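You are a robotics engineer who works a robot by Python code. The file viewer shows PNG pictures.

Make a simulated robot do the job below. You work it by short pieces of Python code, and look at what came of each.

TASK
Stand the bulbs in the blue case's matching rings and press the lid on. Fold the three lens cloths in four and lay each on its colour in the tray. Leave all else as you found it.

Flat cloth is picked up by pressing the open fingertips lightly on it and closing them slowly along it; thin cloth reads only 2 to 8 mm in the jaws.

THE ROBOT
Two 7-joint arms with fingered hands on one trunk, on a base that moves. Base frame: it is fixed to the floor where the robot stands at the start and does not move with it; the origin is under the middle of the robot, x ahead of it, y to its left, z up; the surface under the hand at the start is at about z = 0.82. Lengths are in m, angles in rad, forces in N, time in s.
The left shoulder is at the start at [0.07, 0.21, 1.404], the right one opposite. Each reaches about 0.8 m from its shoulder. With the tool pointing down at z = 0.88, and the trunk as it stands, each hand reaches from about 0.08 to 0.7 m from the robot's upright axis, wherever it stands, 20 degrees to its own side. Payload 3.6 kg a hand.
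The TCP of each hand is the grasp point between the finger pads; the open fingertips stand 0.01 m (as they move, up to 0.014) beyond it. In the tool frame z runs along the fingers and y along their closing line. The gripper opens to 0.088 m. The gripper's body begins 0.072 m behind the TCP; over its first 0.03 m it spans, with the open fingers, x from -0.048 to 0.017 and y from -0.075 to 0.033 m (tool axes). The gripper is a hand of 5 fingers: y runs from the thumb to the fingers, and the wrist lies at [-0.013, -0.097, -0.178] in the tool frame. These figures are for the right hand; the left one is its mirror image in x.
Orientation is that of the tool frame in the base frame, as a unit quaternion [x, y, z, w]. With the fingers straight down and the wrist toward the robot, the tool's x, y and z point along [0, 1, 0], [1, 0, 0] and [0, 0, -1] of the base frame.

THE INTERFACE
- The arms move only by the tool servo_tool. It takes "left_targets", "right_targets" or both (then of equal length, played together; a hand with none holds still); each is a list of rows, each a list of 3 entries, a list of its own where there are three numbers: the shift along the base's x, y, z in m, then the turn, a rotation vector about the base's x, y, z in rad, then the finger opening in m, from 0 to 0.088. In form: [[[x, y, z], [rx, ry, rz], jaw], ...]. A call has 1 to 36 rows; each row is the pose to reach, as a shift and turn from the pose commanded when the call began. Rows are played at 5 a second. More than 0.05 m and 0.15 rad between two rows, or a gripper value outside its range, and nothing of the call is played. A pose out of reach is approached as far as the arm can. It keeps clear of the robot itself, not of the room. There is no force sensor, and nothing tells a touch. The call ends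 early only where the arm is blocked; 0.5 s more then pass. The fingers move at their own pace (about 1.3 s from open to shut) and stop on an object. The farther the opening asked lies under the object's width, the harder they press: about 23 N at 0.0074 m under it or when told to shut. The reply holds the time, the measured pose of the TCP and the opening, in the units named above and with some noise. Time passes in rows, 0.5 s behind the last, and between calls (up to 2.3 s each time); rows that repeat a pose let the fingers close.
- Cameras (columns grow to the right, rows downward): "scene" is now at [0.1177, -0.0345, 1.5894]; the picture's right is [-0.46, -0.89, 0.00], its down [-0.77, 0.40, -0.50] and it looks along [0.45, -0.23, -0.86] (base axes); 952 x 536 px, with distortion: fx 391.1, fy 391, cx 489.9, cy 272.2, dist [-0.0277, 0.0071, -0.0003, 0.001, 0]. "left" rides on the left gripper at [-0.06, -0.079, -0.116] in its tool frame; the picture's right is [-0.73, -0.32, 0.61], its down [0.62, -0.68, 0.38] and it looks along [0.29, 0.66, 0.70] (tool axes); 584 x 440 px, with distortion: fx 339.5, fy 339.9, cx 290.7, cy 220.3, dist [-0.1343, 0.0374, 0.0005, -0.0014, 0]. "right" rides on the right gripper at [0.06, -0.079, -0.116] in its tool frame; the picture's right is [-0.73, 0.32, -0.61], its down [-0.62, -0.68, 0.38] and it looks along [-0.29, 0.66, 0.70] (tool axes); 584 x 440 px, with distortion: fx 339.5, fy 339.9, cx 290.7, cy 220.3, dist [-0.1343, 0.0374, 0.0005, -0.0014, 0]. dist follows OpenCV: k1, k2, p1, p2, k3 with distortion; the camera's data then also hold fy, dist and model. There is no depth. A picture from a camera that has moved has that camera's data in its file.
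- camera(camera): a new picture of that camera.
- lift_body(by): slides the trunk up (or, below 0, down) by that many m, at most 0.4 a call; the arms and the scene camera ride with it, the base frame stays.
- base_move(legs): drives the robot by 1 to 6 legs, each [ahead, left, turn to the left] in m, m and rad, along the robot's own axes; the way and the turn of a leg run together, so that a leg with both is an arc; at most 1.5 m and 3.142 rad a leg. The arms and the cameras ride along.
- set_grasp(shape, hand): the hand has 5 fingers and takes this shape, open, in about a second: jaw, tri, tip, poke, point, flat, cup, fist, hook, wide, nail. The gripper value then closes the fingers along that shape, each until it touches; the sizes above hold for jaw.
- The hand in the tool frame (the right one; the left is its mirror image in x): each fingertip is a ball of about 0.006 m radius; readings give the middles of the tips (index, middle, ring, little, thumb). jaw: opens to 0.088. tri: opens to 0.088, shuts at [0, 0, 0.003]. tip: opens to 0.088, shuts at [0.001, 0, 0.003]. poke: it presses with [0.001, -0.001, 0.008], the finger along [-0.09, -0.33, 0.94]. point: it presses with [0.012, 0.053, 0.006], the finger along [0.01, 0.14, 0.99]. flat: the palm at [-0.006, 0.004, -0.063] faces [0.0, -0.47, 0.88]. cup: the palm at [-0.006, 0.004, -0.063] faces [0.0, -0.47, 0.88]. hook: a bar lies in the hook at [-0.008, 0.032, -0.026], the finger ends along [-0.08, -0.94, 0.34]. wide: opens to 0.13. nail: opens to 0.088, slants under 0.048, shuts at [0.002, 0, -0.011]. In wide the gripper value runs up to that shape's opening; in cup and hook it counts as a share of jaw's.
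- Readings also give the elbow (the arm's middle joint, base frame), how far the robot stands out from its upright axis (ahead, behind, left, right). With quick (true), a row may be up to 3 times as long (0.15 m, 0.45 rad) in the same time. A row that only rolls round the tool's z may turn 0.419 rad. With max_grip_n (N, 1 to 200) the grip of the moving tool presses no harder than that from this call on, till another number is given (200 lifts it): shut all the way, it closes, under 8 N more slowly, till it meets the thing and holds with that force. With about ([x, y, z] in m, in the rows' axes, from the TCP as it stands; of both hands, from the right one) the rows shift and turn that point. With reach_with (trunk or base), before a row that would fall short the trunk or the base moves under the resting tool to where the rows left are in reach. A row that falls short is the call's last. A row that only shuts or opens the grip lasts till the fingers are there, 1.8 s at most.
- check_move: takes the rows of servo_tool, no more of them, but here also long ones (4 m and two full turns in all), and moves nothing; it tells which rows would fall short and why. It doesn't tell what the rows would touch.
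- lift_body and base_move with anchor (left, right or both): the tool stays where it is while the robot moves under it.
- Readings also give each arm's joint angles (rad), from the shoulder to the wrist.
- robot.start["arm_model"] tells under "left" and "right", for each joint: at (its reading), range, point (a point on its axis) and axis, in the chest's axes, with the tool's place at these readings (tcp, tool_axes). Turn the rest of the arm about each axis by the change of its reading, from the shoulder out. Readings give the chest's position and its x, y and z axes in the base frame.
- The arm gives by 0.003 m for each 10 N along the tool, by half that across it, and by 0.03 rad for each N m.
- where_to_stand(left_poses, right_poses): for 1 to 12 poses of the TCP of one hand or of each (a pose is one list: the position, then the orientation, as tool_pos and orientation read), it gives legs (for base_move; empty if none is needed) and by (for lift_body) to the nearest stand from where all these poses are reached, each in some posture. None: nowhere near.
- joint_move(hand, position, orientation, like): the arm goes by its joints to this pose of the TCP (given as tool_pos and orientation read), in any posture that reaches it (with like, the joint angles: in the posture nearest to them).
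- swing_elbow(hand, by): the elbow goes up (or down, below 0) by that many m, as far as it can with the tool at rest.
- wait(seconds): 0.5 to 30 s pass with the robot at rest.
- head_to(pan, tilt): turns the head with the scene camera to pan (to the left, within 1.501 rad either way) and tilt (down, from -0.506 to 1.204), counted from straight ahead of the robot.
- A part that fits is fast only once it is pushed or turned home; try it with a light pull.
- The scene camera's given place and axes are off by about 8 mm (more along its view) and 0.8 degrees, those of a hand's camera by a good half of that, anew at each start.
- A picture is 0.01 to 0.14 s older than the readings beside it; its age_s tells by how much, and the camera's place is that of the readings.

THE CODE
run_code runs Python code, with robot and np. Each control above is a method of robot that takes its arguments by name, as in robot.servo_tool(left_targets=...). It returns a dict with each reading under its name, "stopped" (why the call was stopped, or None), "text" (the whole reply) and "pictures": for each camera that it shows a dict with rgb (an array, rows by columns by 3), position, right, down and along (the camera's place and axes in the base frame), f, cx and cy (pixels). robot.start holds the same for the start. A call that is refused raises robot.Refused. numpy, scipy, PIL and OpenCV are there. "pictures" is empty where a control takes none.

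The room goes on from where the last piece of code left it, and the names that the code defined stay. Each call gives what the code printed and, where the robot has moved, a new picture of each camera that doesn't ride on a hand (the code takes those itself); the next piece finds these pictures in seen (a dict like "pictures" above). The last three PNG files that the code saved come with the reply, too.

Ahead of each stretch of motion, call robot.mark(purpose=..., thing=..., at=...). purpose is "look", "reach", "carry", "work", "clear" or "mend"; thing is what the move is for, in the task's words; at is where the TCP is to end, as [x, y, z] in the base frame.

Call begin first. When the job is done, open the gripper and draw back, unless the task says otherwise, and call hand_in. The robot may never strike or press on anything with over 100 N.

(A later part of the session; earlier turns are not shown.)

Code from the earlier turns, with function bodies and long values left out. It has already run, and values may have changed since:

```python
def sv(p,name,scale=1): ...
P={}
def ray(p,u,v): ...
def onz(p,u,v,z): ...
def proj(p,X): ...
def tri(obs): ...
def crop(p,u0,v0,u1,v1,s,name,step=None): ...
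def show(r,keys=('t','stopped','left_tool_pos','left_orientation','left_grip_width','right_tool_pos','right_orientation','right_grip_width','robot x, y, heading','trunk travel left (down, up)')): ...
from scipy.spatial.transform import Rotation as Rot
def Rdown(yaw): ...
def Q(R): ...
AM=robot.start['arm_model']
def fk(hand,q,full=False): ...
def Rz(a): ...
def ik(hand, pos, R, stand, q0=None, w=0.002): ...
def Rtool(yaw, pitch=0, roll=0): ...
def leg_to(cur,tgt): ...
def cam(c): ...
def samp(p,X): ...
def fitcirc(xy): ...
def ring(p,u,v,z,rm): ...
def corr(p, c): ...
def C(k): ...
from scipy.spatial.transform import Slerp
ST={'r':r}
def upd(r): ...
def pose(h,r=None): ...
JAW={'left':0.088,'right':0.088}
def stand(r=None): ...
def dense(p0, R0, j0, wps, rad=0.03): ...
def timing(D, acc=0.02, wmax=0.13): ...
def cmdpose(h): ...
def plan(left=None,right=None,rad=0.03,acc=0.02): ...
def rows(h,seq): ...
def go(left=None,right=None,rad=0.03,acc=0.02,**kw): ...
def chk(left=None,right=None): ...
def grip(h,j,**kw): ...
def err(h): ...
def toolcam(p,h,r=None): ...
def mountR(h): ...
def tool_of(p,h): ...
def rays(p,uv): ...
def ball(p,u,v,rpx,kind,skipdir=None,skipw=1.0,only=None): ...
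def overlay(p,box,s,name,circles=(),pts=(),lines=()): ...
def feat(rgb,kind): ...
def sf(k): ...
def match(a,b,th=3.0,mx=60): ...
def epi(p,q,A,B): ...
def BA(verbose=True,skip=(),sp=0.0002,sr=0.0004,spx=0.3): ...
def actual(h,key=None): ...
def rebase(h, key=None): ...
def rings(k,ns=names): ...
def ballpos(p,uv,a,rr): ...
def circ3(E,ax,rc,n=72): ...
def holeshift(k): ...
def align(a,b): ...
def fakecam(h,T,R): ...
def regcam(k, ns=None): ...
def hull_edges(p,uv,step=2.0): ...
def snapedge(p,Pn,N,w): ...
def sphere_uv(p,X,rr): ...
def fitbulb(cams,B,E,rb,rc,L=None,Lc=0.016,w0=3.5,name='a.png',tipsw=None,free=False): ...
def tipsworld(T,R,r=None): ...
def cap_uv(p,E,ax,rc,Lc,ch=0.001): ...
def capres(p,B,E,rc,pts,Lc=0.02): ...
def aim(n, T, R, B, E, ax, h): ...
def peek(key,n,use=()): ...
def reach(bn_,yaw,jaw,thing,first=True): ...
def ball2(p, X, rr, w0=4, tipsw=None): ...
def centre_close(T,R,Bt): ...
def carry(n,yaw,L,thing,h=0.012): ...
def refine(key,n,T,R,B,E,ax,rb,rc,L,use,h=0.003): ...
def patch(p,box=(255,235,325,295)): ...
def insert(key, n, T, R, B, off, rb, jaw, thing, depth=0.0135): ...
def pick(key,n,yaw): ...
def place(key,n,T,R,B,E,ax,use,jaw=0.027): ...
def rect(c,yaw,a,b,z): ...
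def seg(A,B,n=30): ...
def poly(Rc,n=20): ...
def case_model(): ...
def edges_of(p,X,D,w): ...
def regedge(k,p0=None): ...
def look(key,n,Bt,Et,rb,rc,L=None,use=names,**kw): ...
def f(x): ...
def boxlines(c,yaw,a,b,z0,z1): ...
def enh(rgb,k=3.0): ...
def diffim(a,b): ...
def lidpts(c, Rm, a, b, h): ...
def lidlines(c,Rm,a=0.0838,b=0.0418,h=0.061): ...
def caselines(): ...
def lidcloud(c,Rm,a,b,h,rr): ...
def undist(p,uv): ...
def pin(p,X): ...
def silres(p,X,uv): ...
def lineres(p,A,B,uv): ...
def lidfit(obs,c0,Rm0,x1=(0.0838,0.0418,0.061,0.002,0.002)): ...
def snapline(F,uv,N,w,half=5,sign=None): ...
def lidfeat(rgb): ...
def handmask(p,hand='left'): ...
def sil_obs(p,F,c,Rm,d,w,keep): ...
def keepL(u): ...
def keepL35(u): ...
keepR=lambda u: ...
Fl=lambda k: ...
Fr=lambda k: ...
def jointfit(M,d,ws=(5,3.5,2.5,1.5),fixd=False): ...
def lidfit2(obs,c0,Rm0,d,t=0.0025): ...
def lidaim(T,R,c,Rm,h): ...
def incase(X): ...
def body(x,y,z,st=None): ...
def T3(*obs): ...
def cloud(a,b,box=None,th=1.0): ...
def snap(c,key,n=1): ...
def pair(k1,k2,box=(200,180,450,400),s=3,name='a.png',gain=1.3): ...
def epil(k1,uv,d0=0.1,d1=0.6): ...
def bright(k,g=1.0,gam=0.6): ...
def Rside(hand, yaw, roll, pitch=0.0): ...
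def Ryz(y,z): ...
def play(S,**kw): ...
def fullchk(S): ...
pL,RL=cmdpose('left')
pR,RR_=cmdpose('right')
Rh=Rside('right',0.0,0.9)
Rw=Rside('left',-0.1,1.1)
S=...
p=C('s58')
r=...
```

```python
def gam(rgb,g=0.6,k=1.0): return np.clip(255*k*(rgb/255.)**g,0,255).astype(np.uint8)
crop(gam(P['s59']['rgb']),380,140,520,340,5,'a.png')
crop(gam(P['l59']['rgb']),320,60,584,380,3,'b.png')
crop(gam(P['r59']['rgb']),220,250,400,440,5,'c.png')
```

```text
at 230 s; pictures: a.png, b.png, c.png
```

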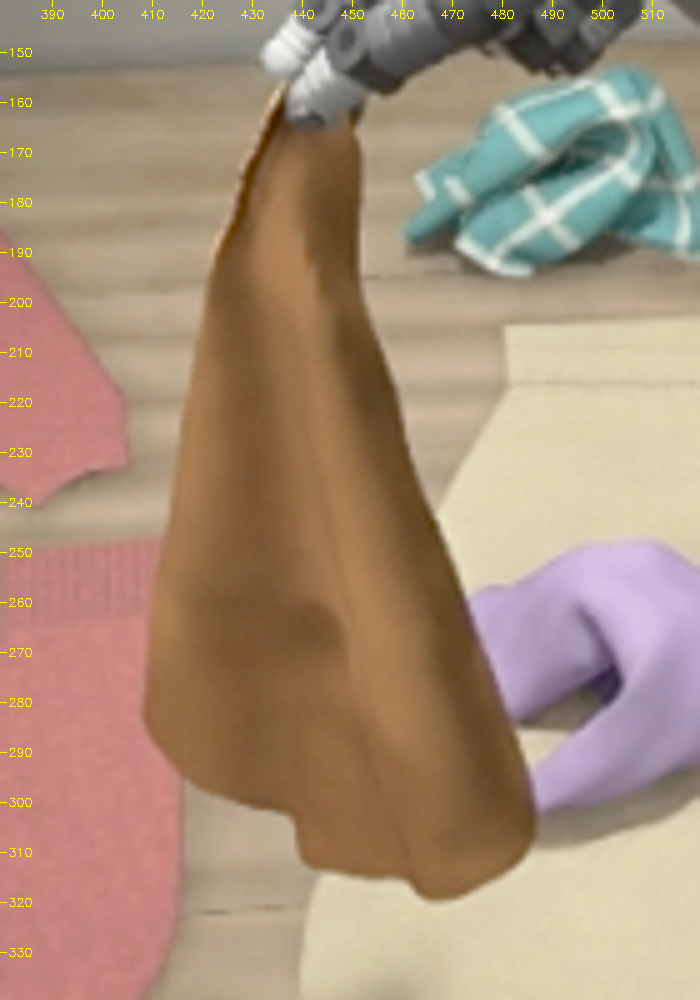

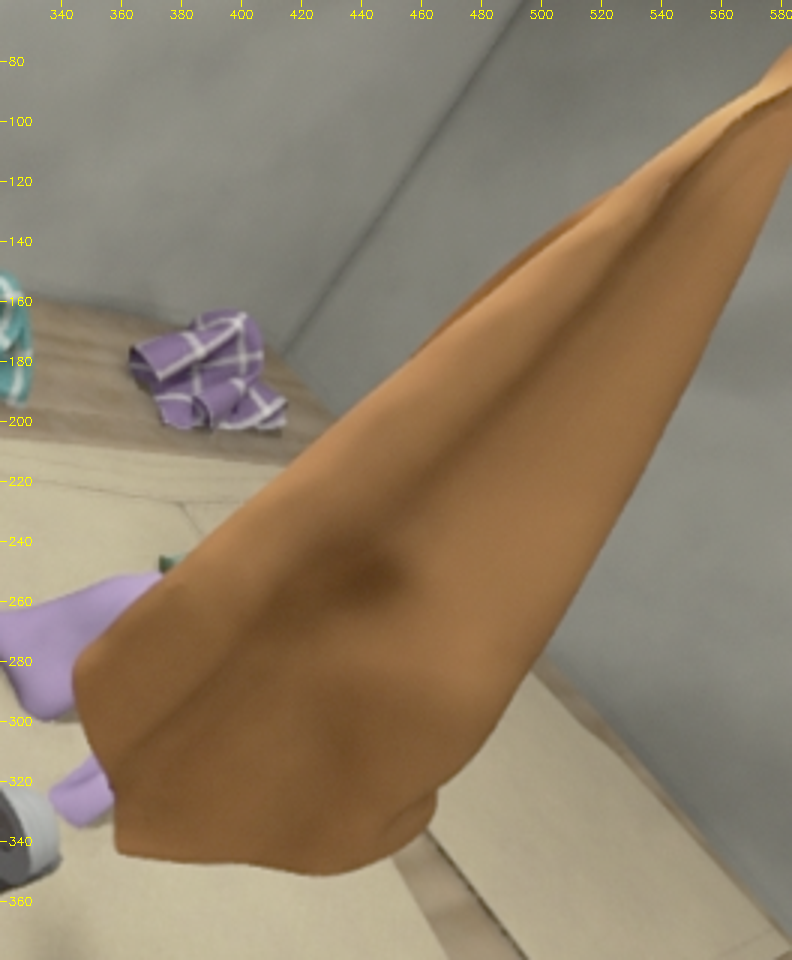

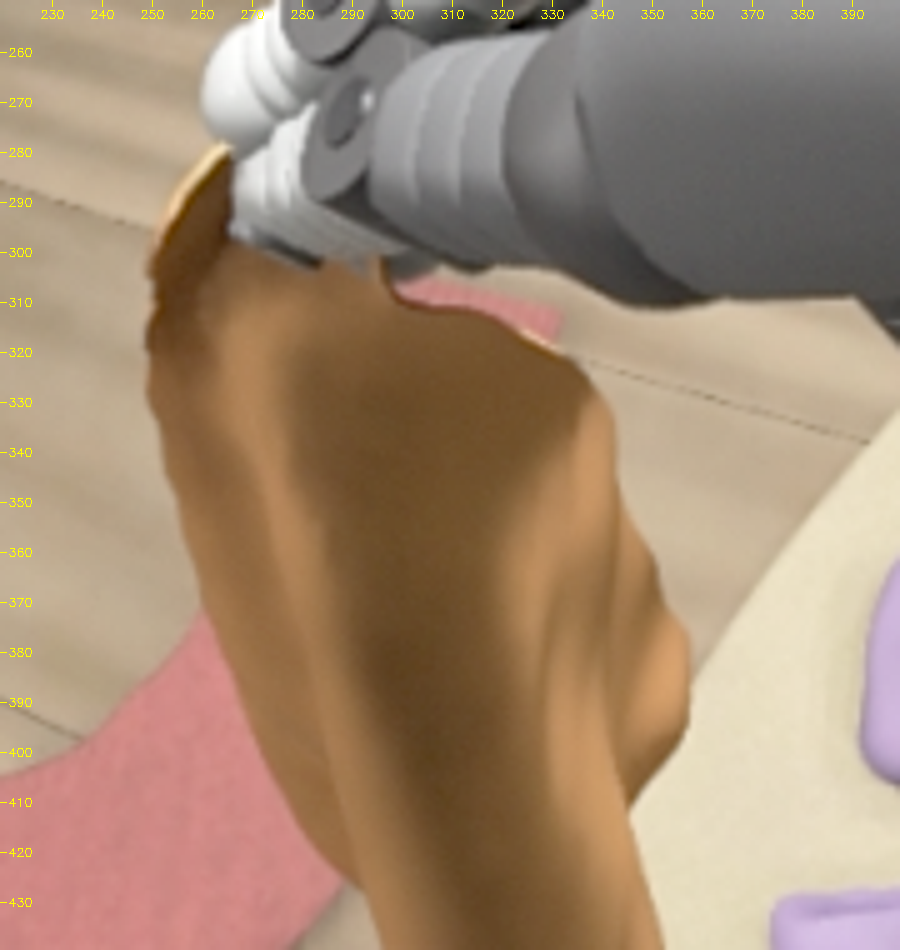

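```python
print('C',T3(('s59',440,311),('l59',358,343)))
print('bulge',T3(('s59',409,282),('l59',344,283)))
print('notch',T3(('s59',438,303),('l59',357,322)))
print('front',T3(('s59',466,319),('l59',464,325)))
print('right',T3(('s59',486,305),('l59',440,350)))
print('dent',T3(('s59',437,266),('l59',435,250)))
for yaw,roll in ((0.6,0.9),(0.9,0.7),(1.2,0.5),(1.5,0.3),(1.5,0.6),(1.2,0.9)):
    q,e,el=ik('right',(0.50,0.09,1.24),Rside('right',yaw,roll),stand(),ST['r']['right_joint angles']);print(yaw,roll,q.round(2),round(e,4),el.round(2))
print(ST['r']['right_joint angles'])
```

```text
C (array([0.4991, 0.1298, 0.9195]), np.float64(3.6))
bulge (array([0.5298, 0.1703, 0.9845]), np.float64(0.8))
notch (array([0.5126, 0.1301, 0.9323]), np.float64(0.3))
front (array([0.4421, 0.0884, 1.0031]), np.float64(8.9))
right (array([0.4622, 0.0559, 0.9552]), np.float64(14.3))
dent (array([0.5047, 0.1198, 1.0505]), np.float64(1.7))
0.6 0.9 [ 2.17  0.6  -2.34  1.78  0.17  0.54  2.68] 0.0 [ 0.3  -0.26  1.46]
0.9 0.7 [ 2.09  0.53 -2.19  1.6  -0.15  0.81  2.72] 0.0 [ 0.32 -0.24  1.45]
1.2 0.5 [ 2.03  0.47 -2.06  1.48 -0.35  1.01  2.59] 0.0 [ 0.33 -0.22  1.44]
1.5 0.3 [ 2.02  0.41 -2.    1.43 -0.45  1.12  2.35] 0.0 [ 0.34 -0.2   1.44]
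1.5 0.6 [ 1.94  0.3  -2.05  1.17 -0.23  1.38  2.35] 0.0001 [ 0.36 -0.17  1.42]
1.2 0.9 [ 1.85  0.41 -2.02  1.23 -0.12  1.28  2.61] 0.0 [ 0.36 -0.2   1.39]
[2.189, 0.724, -2.222, 2.15, 0.714, -0.319, 2.419]
at 230 s; pictures: none, as the robot has not moved
```

```python
robot.mark(purpose='work',thing='orange lens cloth',at=[0.50,0.09,1.24])
S=plan(right=[((0.50,0.09,1.24),Rside('right',1.4,0.45),0.0,0.04)]);print(fullchk(S))
r=play(S);show(r)
for c,k in (('scene','s60'),('left','l60'),('right','r60')): snap(c,k)
crop(gam(P['s60']['rgb']),370,140,530,340,5,'a.png')
crop(gam(P['l60']['rgb']),300,60,584,400,3,'b.png')
sv(P['r60'],'c.png',1.6)
```

```text
every row is in reach
{'t': 233.9, 'stopped': None, 'left_tool_pos': [0.4786, 0.2989, 1.0798], 'left_orientation': [0.635, 0.569, -0.386, 0.352], 'left_grip_width': 0.0485, 'right_tool_pos': [0.5, 0.0891, 1.2401], 'right_orientation': [0.084, 0.971, 0.019, -0.223], 'right_grip_width': 0.0, 'robot x, y, heading': [0.0269, 0.1294, -0.08], 'trunk travel left (down, up)': [-0.86, 0.08]}
at 235 s; pictures: scene, a.png, b.png, c.png
```

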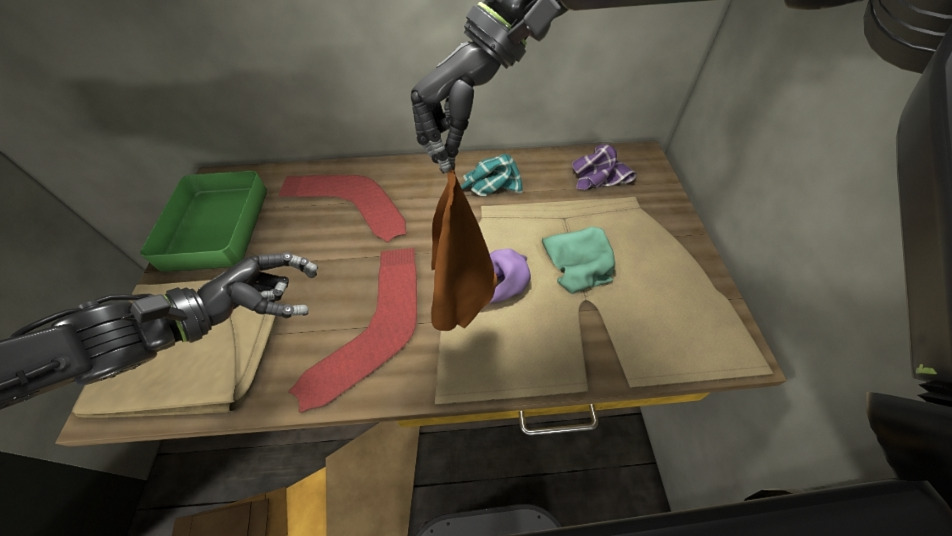

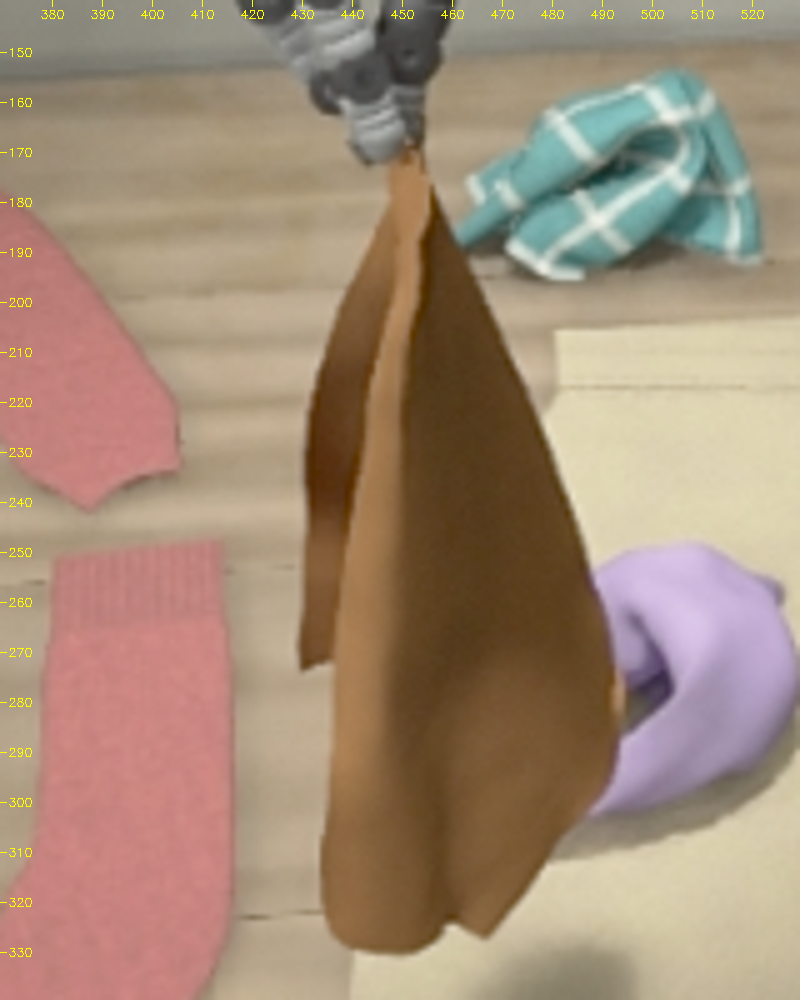

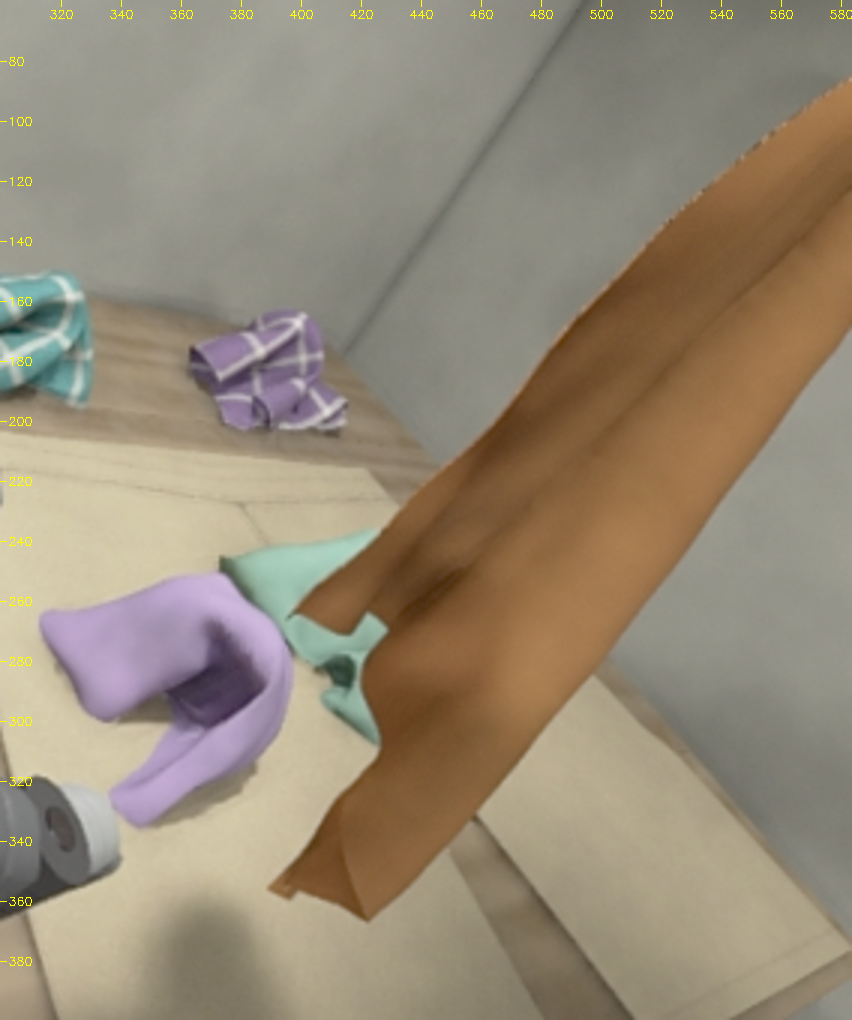

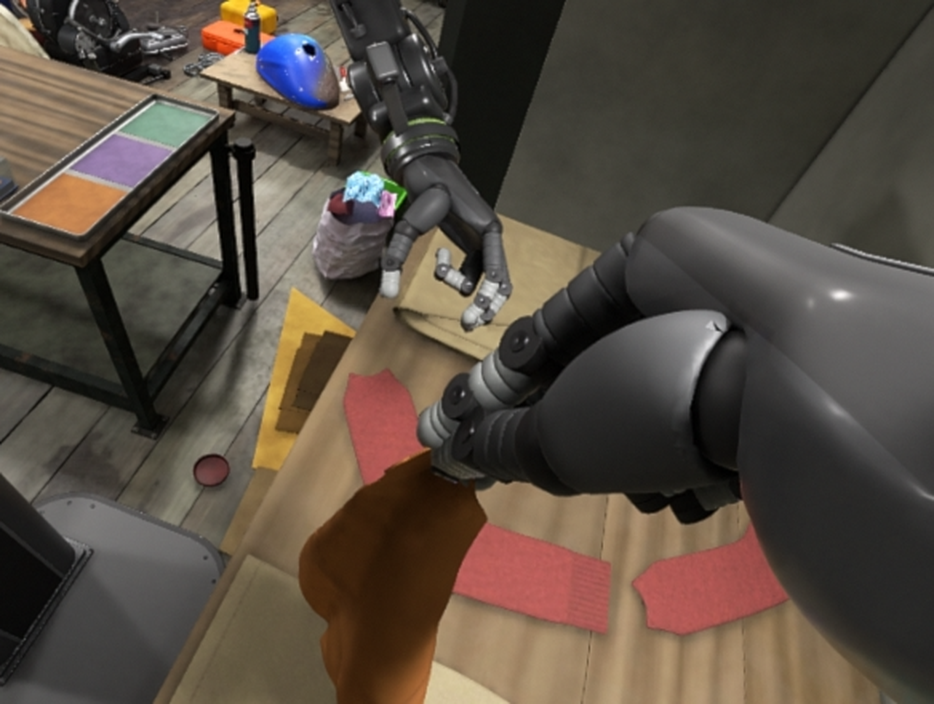

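```python
def curve3(k1,pts1,k2,poly2):
    # for points on a curve in k1, intersect their rays with the polyline in k2
    out=[]
    poly=np.array(poly2,float);t=np.linspace(0,len(poly)-1,600);pp=np.stack([np.interp(t,np.arange(len(poly)),poly[:,i]) for i in (0,1)],1)
    for uv in pts1:
        o,d=ray(C(k1),*uv);L=np.linspace(0.05,1.2,2500);X=o+L[:,None]*d
        ok=((X-C(k2)['position'])@np.array(C(k2)['along']))>0.03
        X=X[ok];q=proj(C(k2),X)
        D=np.linalg.norm(q[:,None]-pp[None],axis=2);i,j=np.unravel_index(np.argmin(D),D.shape)
        out.append(X[i]);print(uv,X[i].round(4),pp[j].round(0),round(D[i,j],1))
    return np.array(out)
print('B',T3(('s60',430,273),('l60',397,265)))
print('C',T3(('s60',467,327),('l60',390,356)))
curve3('s60',[(430.5,260),(430.5,245),(430.5,230),(433,215),(438,200)],'l60',[(397,265),(430,235),(470,195),(490,168),(530,127),(584,85)])
curve3('s60',[(433,272),(436,271)],'l60',[(397,265),(415,270),(423,264),(429,269)])
curve3('s60',[(434,320),(435,300),(437,270),(440,240),(443,215)],'l60',[(422,366),(413,340),(414,324),(426,308),(420,285),(429,269),(460,245),(520,185),(584,120)])
print(ST['r']['left_fingertips'],cmdpose('left'))
```

```text
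B (array([0.5183, 0.1333, 1.0186]), np.float64(0.6))
C (array([0.4737, 0.0871, 0.9051]), np.float64(1.0))
(430.5, 260) [0.516  0.1284 1.0531] [423. 241.] 0.1
(430.5, 245) [0.5139 0.1241 1.0898] [454. 211.] 0.1
(430.5, 230) [0.5142 0.1202 1.1205] [480. 182.] 0.1
(433, 215) [0.5161 0.1136 1.1462] [503. 155.] 0.1
(438, 200) [0.5172 0.1043 1.1703] [528. 129.] 0.2
(433, 272) [0.5205 0.1286 1.016 ] [397. 265.] 0.0
(436, 271) [0.5237 0.1238 1.0131] [397. 265.] 0.8
(434, 320) [0.4523 0.1381 0.9851] [416. 348.] 0.1
(435, 300) [0.4722 0.1315 1.01  ] [423. 311.] 0.2
(437, 270) [0.4952 0.1209 1.0538] [444. 257.] 0.0
(440, 240) [0.493  0.1096 1.1218] [506. 199.] 0.2
(443, 215) [0.4927 0.1012 1.1677] [553. 151.] 0.1
[[-0.0068, 0.03, 0.0024], [0.0071, 0.0314, 0.0027], [0.0211, -0.0064, -0.0475], [0.0309, -0.0066, -0.0519], [-0.0004, -0.0316, 0.002]] (array([0.48, 0.3 , 1.08]), array([[ 0.0453,  0.995 , -0.089 ],
       [ 0.4513, -0.0998, -0.8868],
       [-0.8912, -0.    , -0.4536]]))
at 235 s; pictures: none, as the robot has not moved
```

```python
for uv in ((405,267),(415,270),(423,264),(429,269)):
    for z in (1.018,1.010,1.0):
        X=onz(C('l60'),*uv,z);print(uv,z,X.round(3),proj(C('s60'),X[None]).round(0))
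for yaw,roll in ((0.2,1.5),(0.4,1.5),(0.6,1.5),(0.4,1.7)):
    q,e,el=ik('left',(0.525,0.12,1.034),Rside('left',yaw,roll),stand(),ST['r']['left_joint angles']);print(yaw,roll,q.round(2),round(e,4),el.round(2))
print(ST['r']['left_joint angles'])
```

```text
(405, 267) 1.018 [0.516 0.123 1.018] [[436. 273.]]
(405, 267) 1.01 [0.521 0.111 1.01 ] [[444. 272.]]
(405, 267) 1.0 [0.528 0.095 1.   ] [[454. 271.]]
(415, 270) 1.018 [0.511 0.113 1.018] [[444. 275.]]
(415, 270) 1.01 [0.516 0.1   1.01 ] [[452. 274.]]
(415, 270) 1.0 [0.522 0.084 1.   ] [[462. 273.]]
(423, 264) 1.018 [0.516 0.094 1.018] [[455. 270.]]
(423, 264) 1.01 [0.521 0.08  1.01 ] [[463. 269.]]
(423, 264) 1.0 [0.528 0.063 1.   ] [[474. 268.]]
(429, 269) 1.018 [0.509 0.091 1.018] [[457. 273.]]
(429, 269) 1.01 [0.514 0.077 1.01 ] [[466. 272.]]
(429, 269) 1.0 [0.52 0.06 1.  ] [[476. 271.]]
0.2 1.5 [ 0.03  0.44 -0.53  1.85  0.78 -0.14  1.15] 0.0 [0.16 0.45 1.04]
0.4 1.5 [-0.12  0.21 -0.39  1.91  0.19 -0.21  1.49] 0.0 [0.11 0.39 1.02]
0.6 1.5 [-0.21  0.   -0.34  1.93 -0.43 -0.23  1.88] 0.0 [0.08 0.33 1.02]
0.4 1.7 [ 0.02  0.41 -0.67  1.78  1.41  0.28  0.57] 0.0 [0.15 0.44 1.04]
[1.698, 1.41, -2.328, 2.037, 0.536, 0.26, 1.92]
at 235 s; pictures: none, as the robot has not moved
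```

```python
Rb_=Rside('left',0.05,1.45)
robot.mark(purpose='reach',thing='orange lens cloth',at=[0.523,0.118,1.035])
S=plan(left=[((0.518,0.21,1.042),Rb_,0.032),((0.522,0.155,1.038),Rb_,0.032,0.025)]);print(fullchk(S))
r=play(S);show(r)
for c,k in (('scene','s61'),('left','l61')): snap(c,k)
crop(gam(P['s61']['rgb']),370,180,530,340,5,'a.png')
crop(gam(P['l61']['rgb']),220,140,520,400,3,'b.png')
print(tool_of(P['l61'],'left'))
```

```text
every row is in reach
{'t': 236.7, 'stopped': None, 'left_tool_pos': [0.5204, 0.1548, 1.0369], 'left_orientation': [0.517, 0.54, -0.456, 0.482], 'left_grip_width': 0.0306, 'right_tool_pos': [0.5001, 0.0887, 1.24], 'right_orientation': [0.084, 0.971, 0.019, -0.223], 'right_grip_width': 0.0, 'robot x, y, heading': [0.0268, 0.1294, -0.08], 'trunk travel left (down, up)': [-0.86, 0.08]}
(array([0.5193, 0.1551, 1.0371]), array([[ 0.    ,  0.9987,  0.0504],
       [ 0.1197,  0.05  , -0.9916],
       [-0.9928,  0.006 , -0.1195]]))
at 237 s; pictures: scene, a.png, b.png
```

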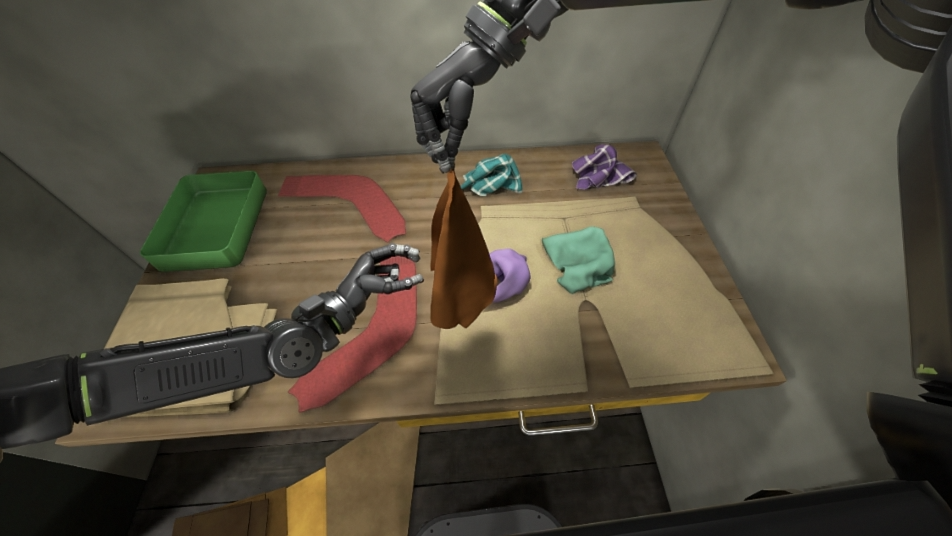

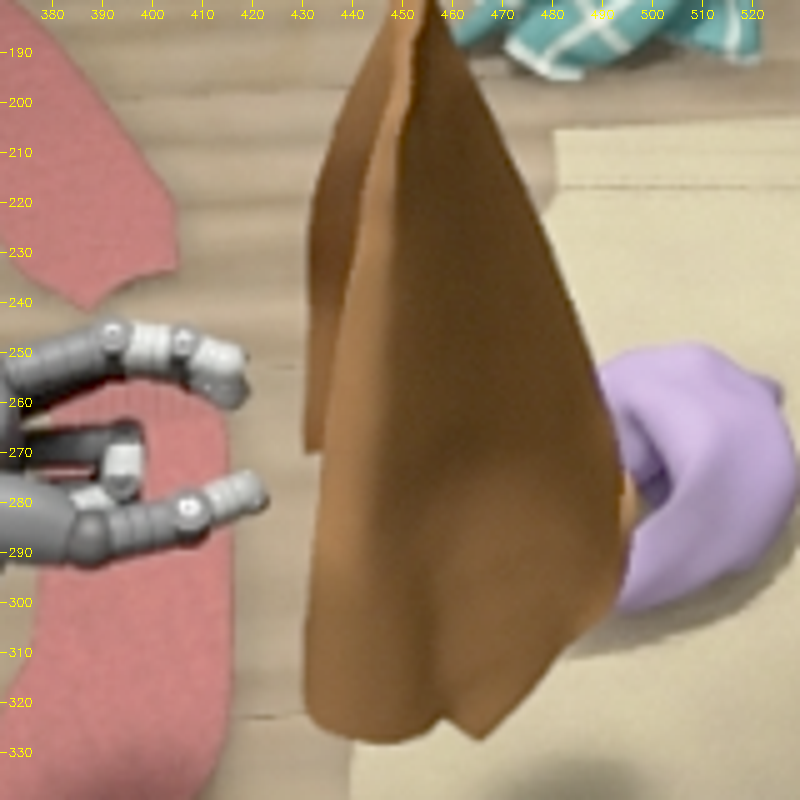

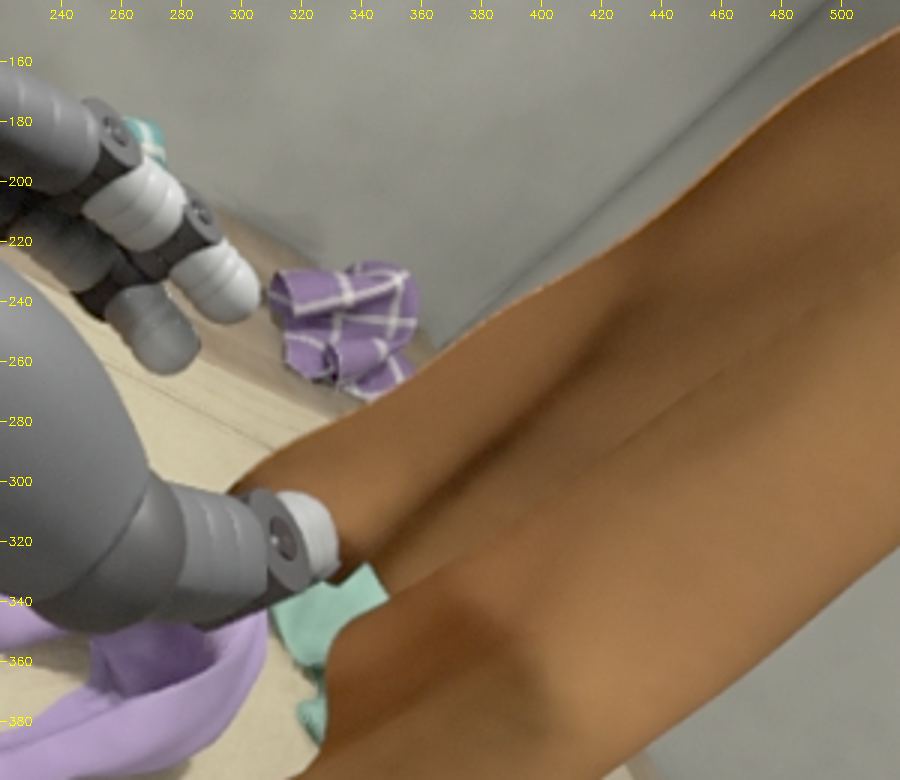

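```python
r=go(left=[((0.527,0.116,1.035),Rb_,0.032,0.02)])
snap('left','l62');snap('scene','s62')
crop(gam(P['s62']['rgb']),370,180,530,340,5,'a.png')
crop(gam(P['l62']['rgb']),200,160,440,400,4,'b.png')
print(tool_of(P['l62'],'left')[0])
```

```text
[0.5246 0.1162 1.0366]
at 238 s; pictures: scene, a.png, b.png
```

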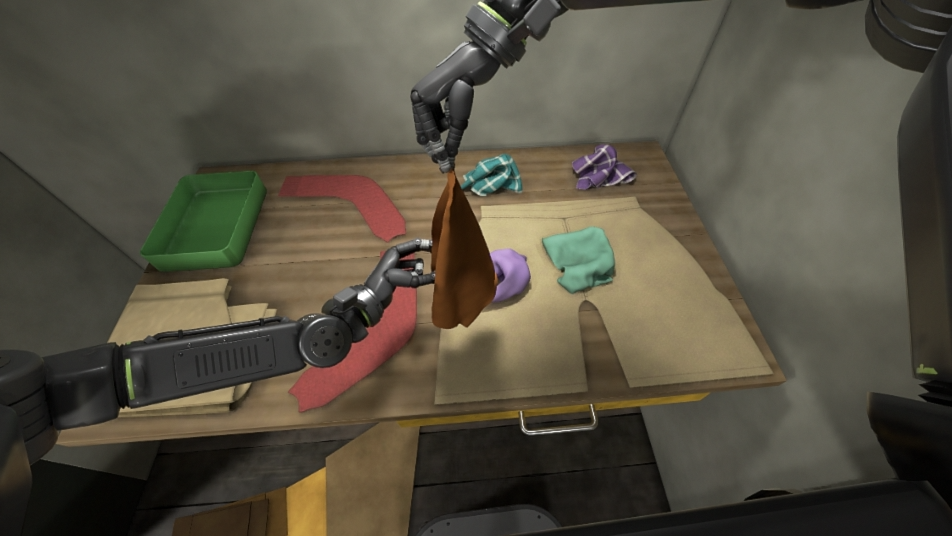

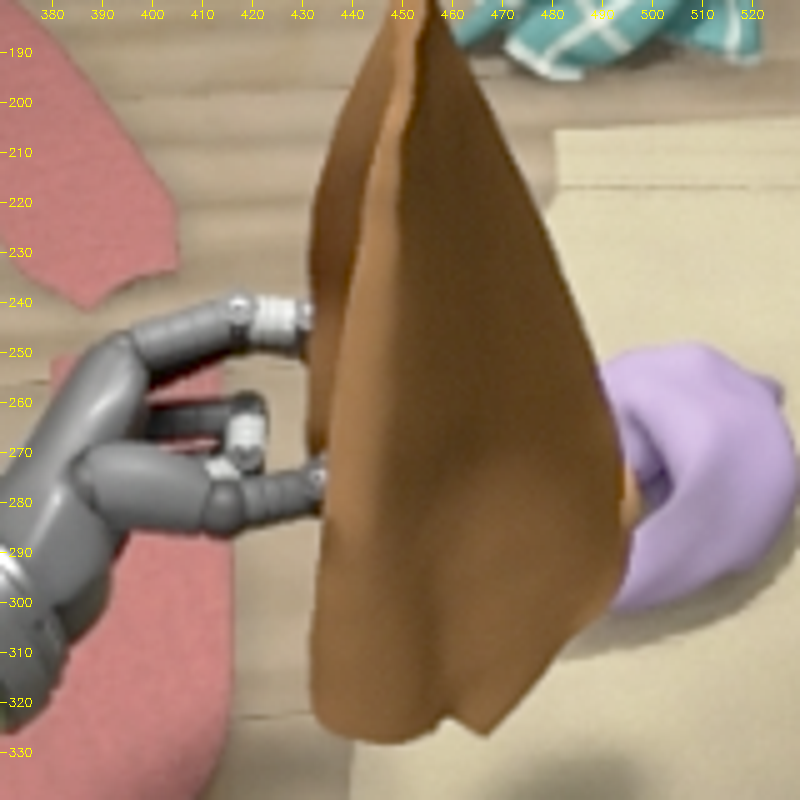

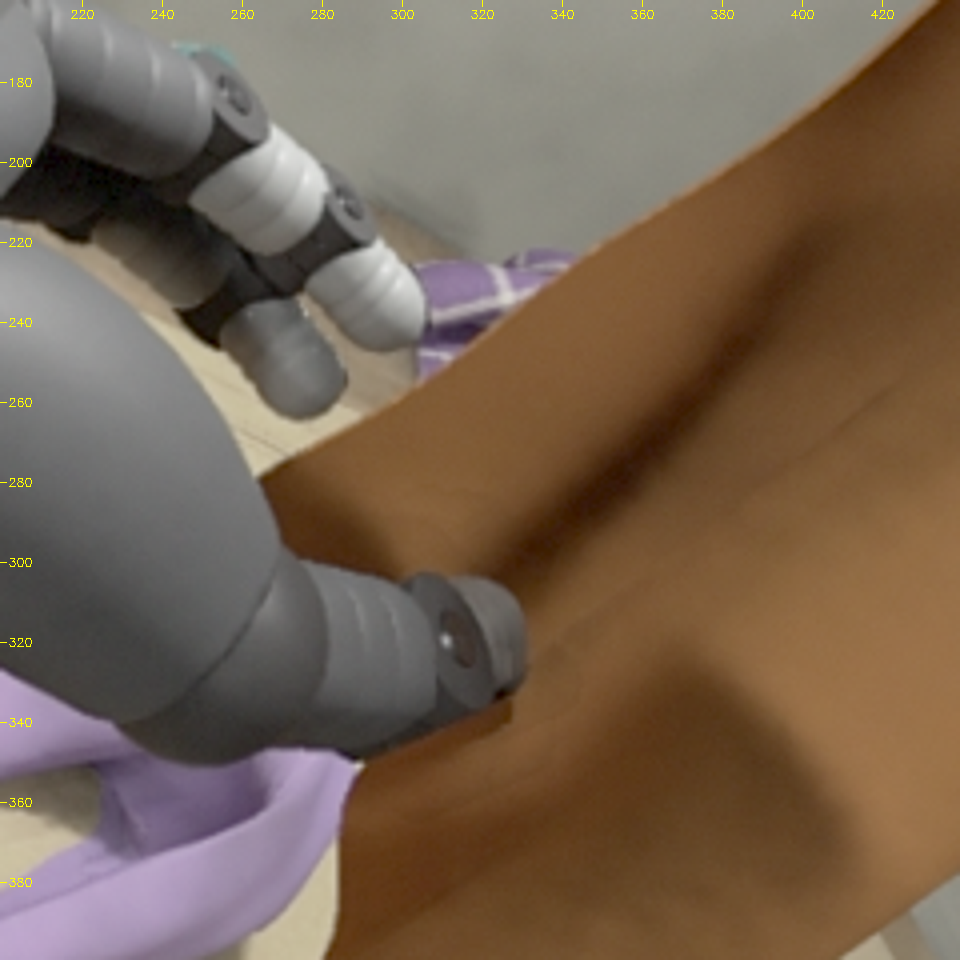

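```python
r=grip('left',0.0);show(r)
snap('left','l63');crop(gam(P['l63']['rgb']),200,160,440,400,4,'b.png')
RLh=Rside('left',-0.08,0.25);RRh=Rtool(1.65,0.2)
pl=body(0.43,0.10,1.18);pr=body(0.43,-0.10,1.18)
pl0=cmdpose('left')[0];pr0=cmdpose('right')[0]
print(np.linalg.norm(pl0-pr0))
ml=(pl0+pl)/2+[0,0.02,-0.015];mr=(pr0+pr)/2+[0,-0.015,0.012]
S=plan(left=[(ml,Rside('left',0.0,0.85),0.0,0.03),(pl,RLh,0.0,0.03)],right=[(mr,Rtool(1.52,0.1,0.22),0.0,0.03),(pr,RRh,0.0,0.03)],rad=0.05)
print(fullchk(S));print([round(float(np.linalg.norm(a[0]-b[0])),3) for a,b in zip(S['left'],S['right'])])
for h,p,R in (('left',pl,RLh),('right',pr,RRh)):
    q,e,el=ik(h,p,R,stand(),ST['r'][h+'_joint angles']);print(h,q.round(2),round(e,4),el.round(2))
```

```text
{'t': 239.7, 'stopped': None, 'left_tool_pos': [0.5237, 0.1155, 1.0359], 'left_orientation': [0.517, 0.541, -0.456, 0.482], 'left_grip_width': 0.0, 'right_tool_pos': [0.4999, 0.0896, 1.2398], 'right_orientation': [0.084, 0.971, 0.019, -0.223], 'right_grip_width': 0.0, 'robot x, y, heading': [0.0269, 0.1294, -0.08], 'trunk travel left (down, up)': [-0.86, 0.08]}
0.20839865642561142
left hand would fall short: row 9, 10, 11, 12, 13, 14, 15, 16, 17 (row 9: joint 3, 5 at its end (1 is at the shoulder); short by 0.013 m and 0.087 rad; another posture of the arm reaches the last pose; with reach_with the robot looks for a place from which the rows are in reach)
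left fingertips at the last pose, as now bent (base frame): [[0.462, 0.185, 1.179], [0.462, 0.199, 1.174], [0.458, 0.227, 1.225], [0.459, 0.237, 1.226], [0.458, 0.193, 1.177]]
right fingertips at the last pose, as now bent (base frame): [[0.439, -0.004, 1.177], [0.455, -0.005, 1.176], [0.47, -0.018, 1.233], [0.48, -0.018, 1.236], [0.447, -0.006, 1.176]]
[0.205, 0.198, 0.193, 0.19, 0.189, 0.189, 0.189, 0.189, 0.188, 0.187, 0.186, 0.186, 0.188, 0.192, 0.197, 0.2]
left [ 2.02  0.9  -1.95  2.41  1.06 -1.12  1.75] 0.0 [0.33 0.54 1.4 ]
right [ 1.73  0.96 -1.74  1.91 -0.79  0.97  2.1 ] 0.0 [ 0.26 -0.33  1.35]
at 240 s; pictures: scene, b.png
```

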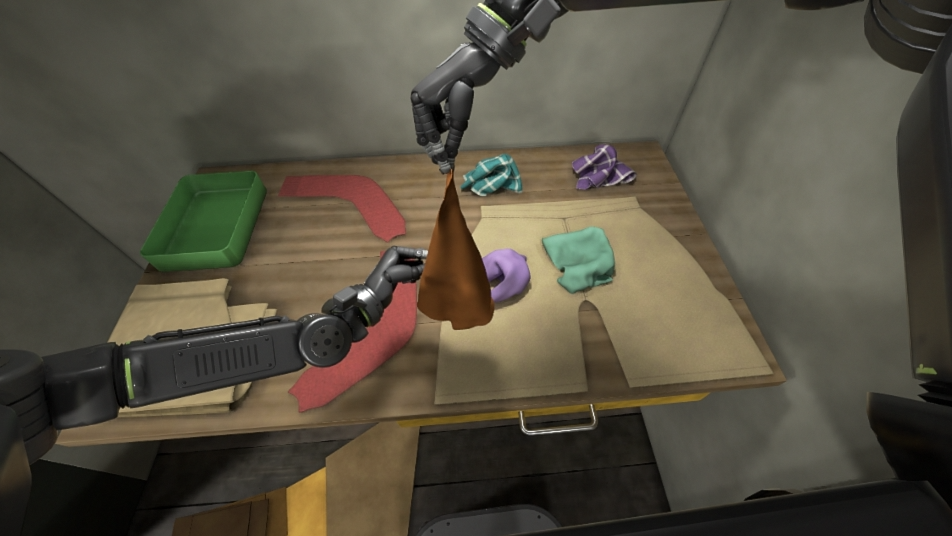

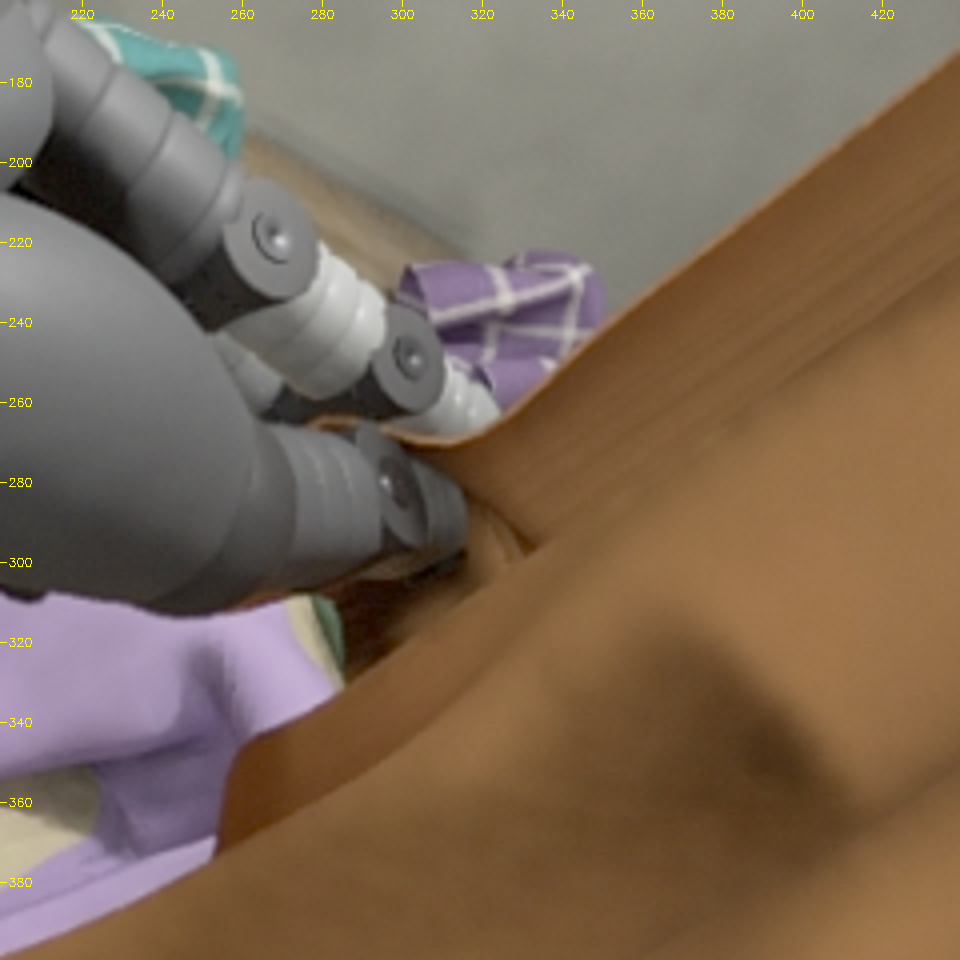

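```python
print(ST['r']['left_joint angles'],ST['r']['left_elbow'],ST['r']['right_joint angles'])
def mk(zl,yawL,rollL,pitchL,x=0.43,yc=0.0,ym=0.0,pm=0.0):
    pl=body(x,yc+0.10,zl);pr=body(x,yc-0.10,zl)
    ml=(pl0+pl)/2+[0,0.025,-0.015];mr=(pr0+pr)/2+[0,-0.015,0.012]
    return plan(left=[(ml,Rside('left',ym,(1.45+rollL)/2,pm),0.0,0.03),(pl,Rside('left',yawL,rollL,pitchL),0.0,0.03)],right=[(mr,Rtool(1.52,0.1,0.22),0.0,0.03),(pr,RRh,0.0,0.03)],rad=0.05)
for a in [(1.12,-0.08,0.25,0),(1.12,-0.08,0.25,0,0.48),(1.12,-0.4,0.25,0,0.43,0,-0.3),(1.12,-0.08,0.25,0.3,0.43,0,0,0.3),(1.12,-0.08,0.25,0,0.43,0,0.3),(1.12,-0.08,0.6,0.0)]:
    print(a,fullchk(mk(*a))[:260])
```

```text
[0.984, 0.822, -1.765, 1.805, 1.799, 0.524, 0.78] [0.3133, 0.5191, 1.1922] [2.115, 0.323, -2.231, 1.368, -0.133, 1.122, 2.283]
(1.12, -0.08, 0.25, 0) left hand would fall short: row 9, 10, 11, 12, 13, 14, 15, 16, 17 (row 9: joint 3, 5 at its end (1 is at the shoulder); short by 0.004 m and 0.035 rad; another posture of the arm reaches the last pose; with reach_with the robot looks for a place from which the
(1.12, -0.08, 0.25, 0, 0.48) left hand would fall short: row 10, 11, 12, 13, 14, 15, 16, 17 (row 10: joint 3, 5 at its end (1 is at the shoulder); short by 0.009 m and 0.105 rad; another posture of the arm reaches the last pose; with reach_with the robot looks for a place from which the r
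(1.12, -0.4, 0.25, 0, 0.43, 0, -0.3) left hand would fall short: row 12, 13, 14, 15, 16, 17, 18 (row 12: joint 3, 5 at its end (1 is at the shoulder); short by 0.01 m and 0.087 rad; another posture of the arm reaches the last pose; with reach_with the robot looks for a place from which the rows a
(1.12, -0.08, 0.25, 0.3, 0.43, 0, 0, 0.3) left hand would fall short: row 10, 11, 12, 13, 14, 15, 16, 17 (row 10: joint 3, 5 at its end (1 is at the shoulder); short by 0.003 m and 0.035 rad; the last pose is in reach with the trunk moved by 0.05 m; with reach_with the robot looks for a place from whi
(1.12, -0.08, 0.25, 0, 0.43, 0, 0.3) left hand would fall short: row 8, 9, 10, 11, 12, 13, 14, 15, 16, 17, 18 (row 8: joint 3, 5 at its end (1 is at the shoulder); short by 0.007 m and 0.07 rad; another posture of the arm reaches the last pose; with reach_with the robot looks for a place from whi
(1.12, -0.08, 0.6, 0.0) left hand would fall short: row 9, 10, 11, 12, 13 (row 9: joint 3, 5 at its end (1 is at the shoulder); short by 0.008 m and 0.052 rad; another posture of the arm reaches the last pose; with reach_with the robot looks for a place from which the rows are in rea
at 243 s; pictures: scene
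```

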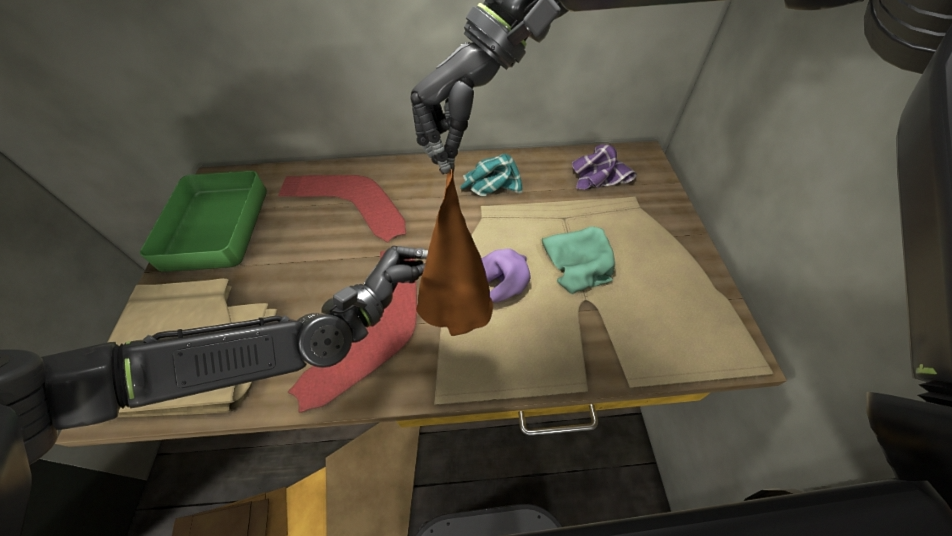

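```python
def jblend(h,p1,R1,n=6,q1=None,st=None):
    st=st or stand();q0=np.array(ST['r'][h+'_joint angles'])
    if q1 is None: q1,e,_=ik(h,p1,R1,st,q0)
    Rb=Rz(st[2]);out=[]
    for t in np.linspace(0,1,n+1)[1:]:
        T,Rt=fk(h,q0+(q1-q0)*t);out.append(Rb@Rt)
    out[-1]=R1
    return out,q1
pl=body(0.43,0.10,1.14);pr=body(0.43,-0.10,1.14)
RLh=Rside('left',-0.08,0.3)
q1,e,el=ik('left',pl,RLh,stand(),[1.5,0.9,-1.5,2.2,0.9,-1.0,1.5]);print(q1.round(2),e,el)
Rs,_=jblend('left',pl,RLh,6,q1)
for R in Rs: print(R[:,1].round(2),R[:,2].round(2))
def arcpts(n):
    c0=(pl0+pr0)/2;c1=(pl+pr)/2;d0=pl0-pr0;d1=pl-pr;L=[];Rr=[]
    for t in np.linspace(0,1,n+1)[1:]:
        d=d0*(1-t)+d1*t;d*=(0.2-0.012*np.sin(np.pi*t))/np.linalg.norm(d);c=c0*(1-t)+c1*t
        L.append(c+d/2);Rr.append(c-d/2)
    return L,Rr
L,Rr=arcpts(6)
sl=Slerp([0,1],Rot.from_matrix([cmdpose('right')[1],RRh]))
S=plan(left=[(L[i],Rs[i],0.0,0.03) for i in range(6)],right=[(Rr[i],sl((i+1)/6).as_matrix(),0.0,0.03) for i in range(6)])
print(len(S['left']),fullchk(S))
```

```text
[ 1.79  0.95 -1.88  2.42  0.88 -1.12  1.77] 4.3401515240386563e-05 [0.3302 0.5519 1.3577]
[ 0.98 -0.22 -0.04] [-0.22 -0.95 -0.2 ]
[ 0.91 -0.39 -0.11] [-0.4  -0.85 -0.35]
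[ 0.88 -0.44 -0.18] [-0.47 -0.71 -0.53]
[ 0.89 -0.39 -0.22] [-0.42 -0.55 -0.72]
[ 0.95 -0.26 -0.17] [-0.26 -0.41 -0.87]
[ 1.   -0.08  0.  ] [-0.02 -0.29 -0.96]
20 every row is in reach
at 243 s; pictures: scene
```

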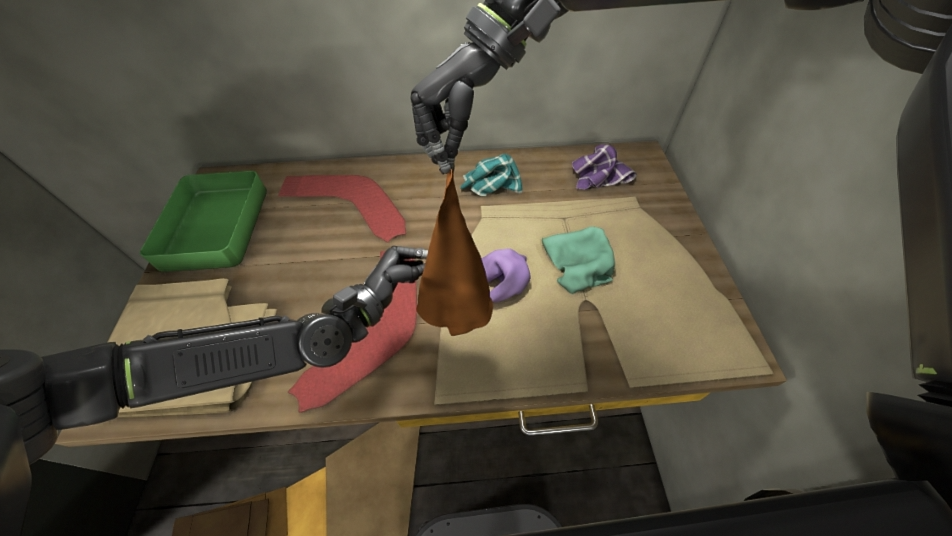

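```python
robot.mark(purpose='work',thing='orange lens cloth',at=pl.tolist())
r=play(S);show(r);print(r['left_joint angles'],r['right_joint angles'],r['stands out'])
for c,k in (('scene','s64'),('left','l64'),('right','r64')): snap(c,k)
crop(gam(P['s64']['rgb']),330,170,620,400,4,'a.png');sv(P['l64'],'b.png',1.6);sv(P['r64'],'c.png',1.6)
```

```text
{'t': 249.0, 'stopped': None, 'left_tool_pos': [0.4612, 0.1912, 1.1392], 'left_orientation': [0.729, 0.667, -0.113, 0.104], 'left_grip_width': 0.0, 'right_tool_pos': [0.4464, -0.0055, 1.1395], 'right_orientation': [-0.039, 0.994, 0.104, -0.006], 'right_grip_width': 0.0, 'robot x, y, heading': [0.0269, 0.1294, -0.08], 'trunk travel left (down, up)': [-0.86, 0.08]}
[1.497, 0.99, -1.567, 2.419, 0.86, -1.229, 1.641] [1.998, 0.848, -2.217, 1.908, -0.482, 0.747, 1.787] [0.518, 0.267, 0.512, 0.502]
at 250 s; pictures: scene, a.png, b.png, c.png
```

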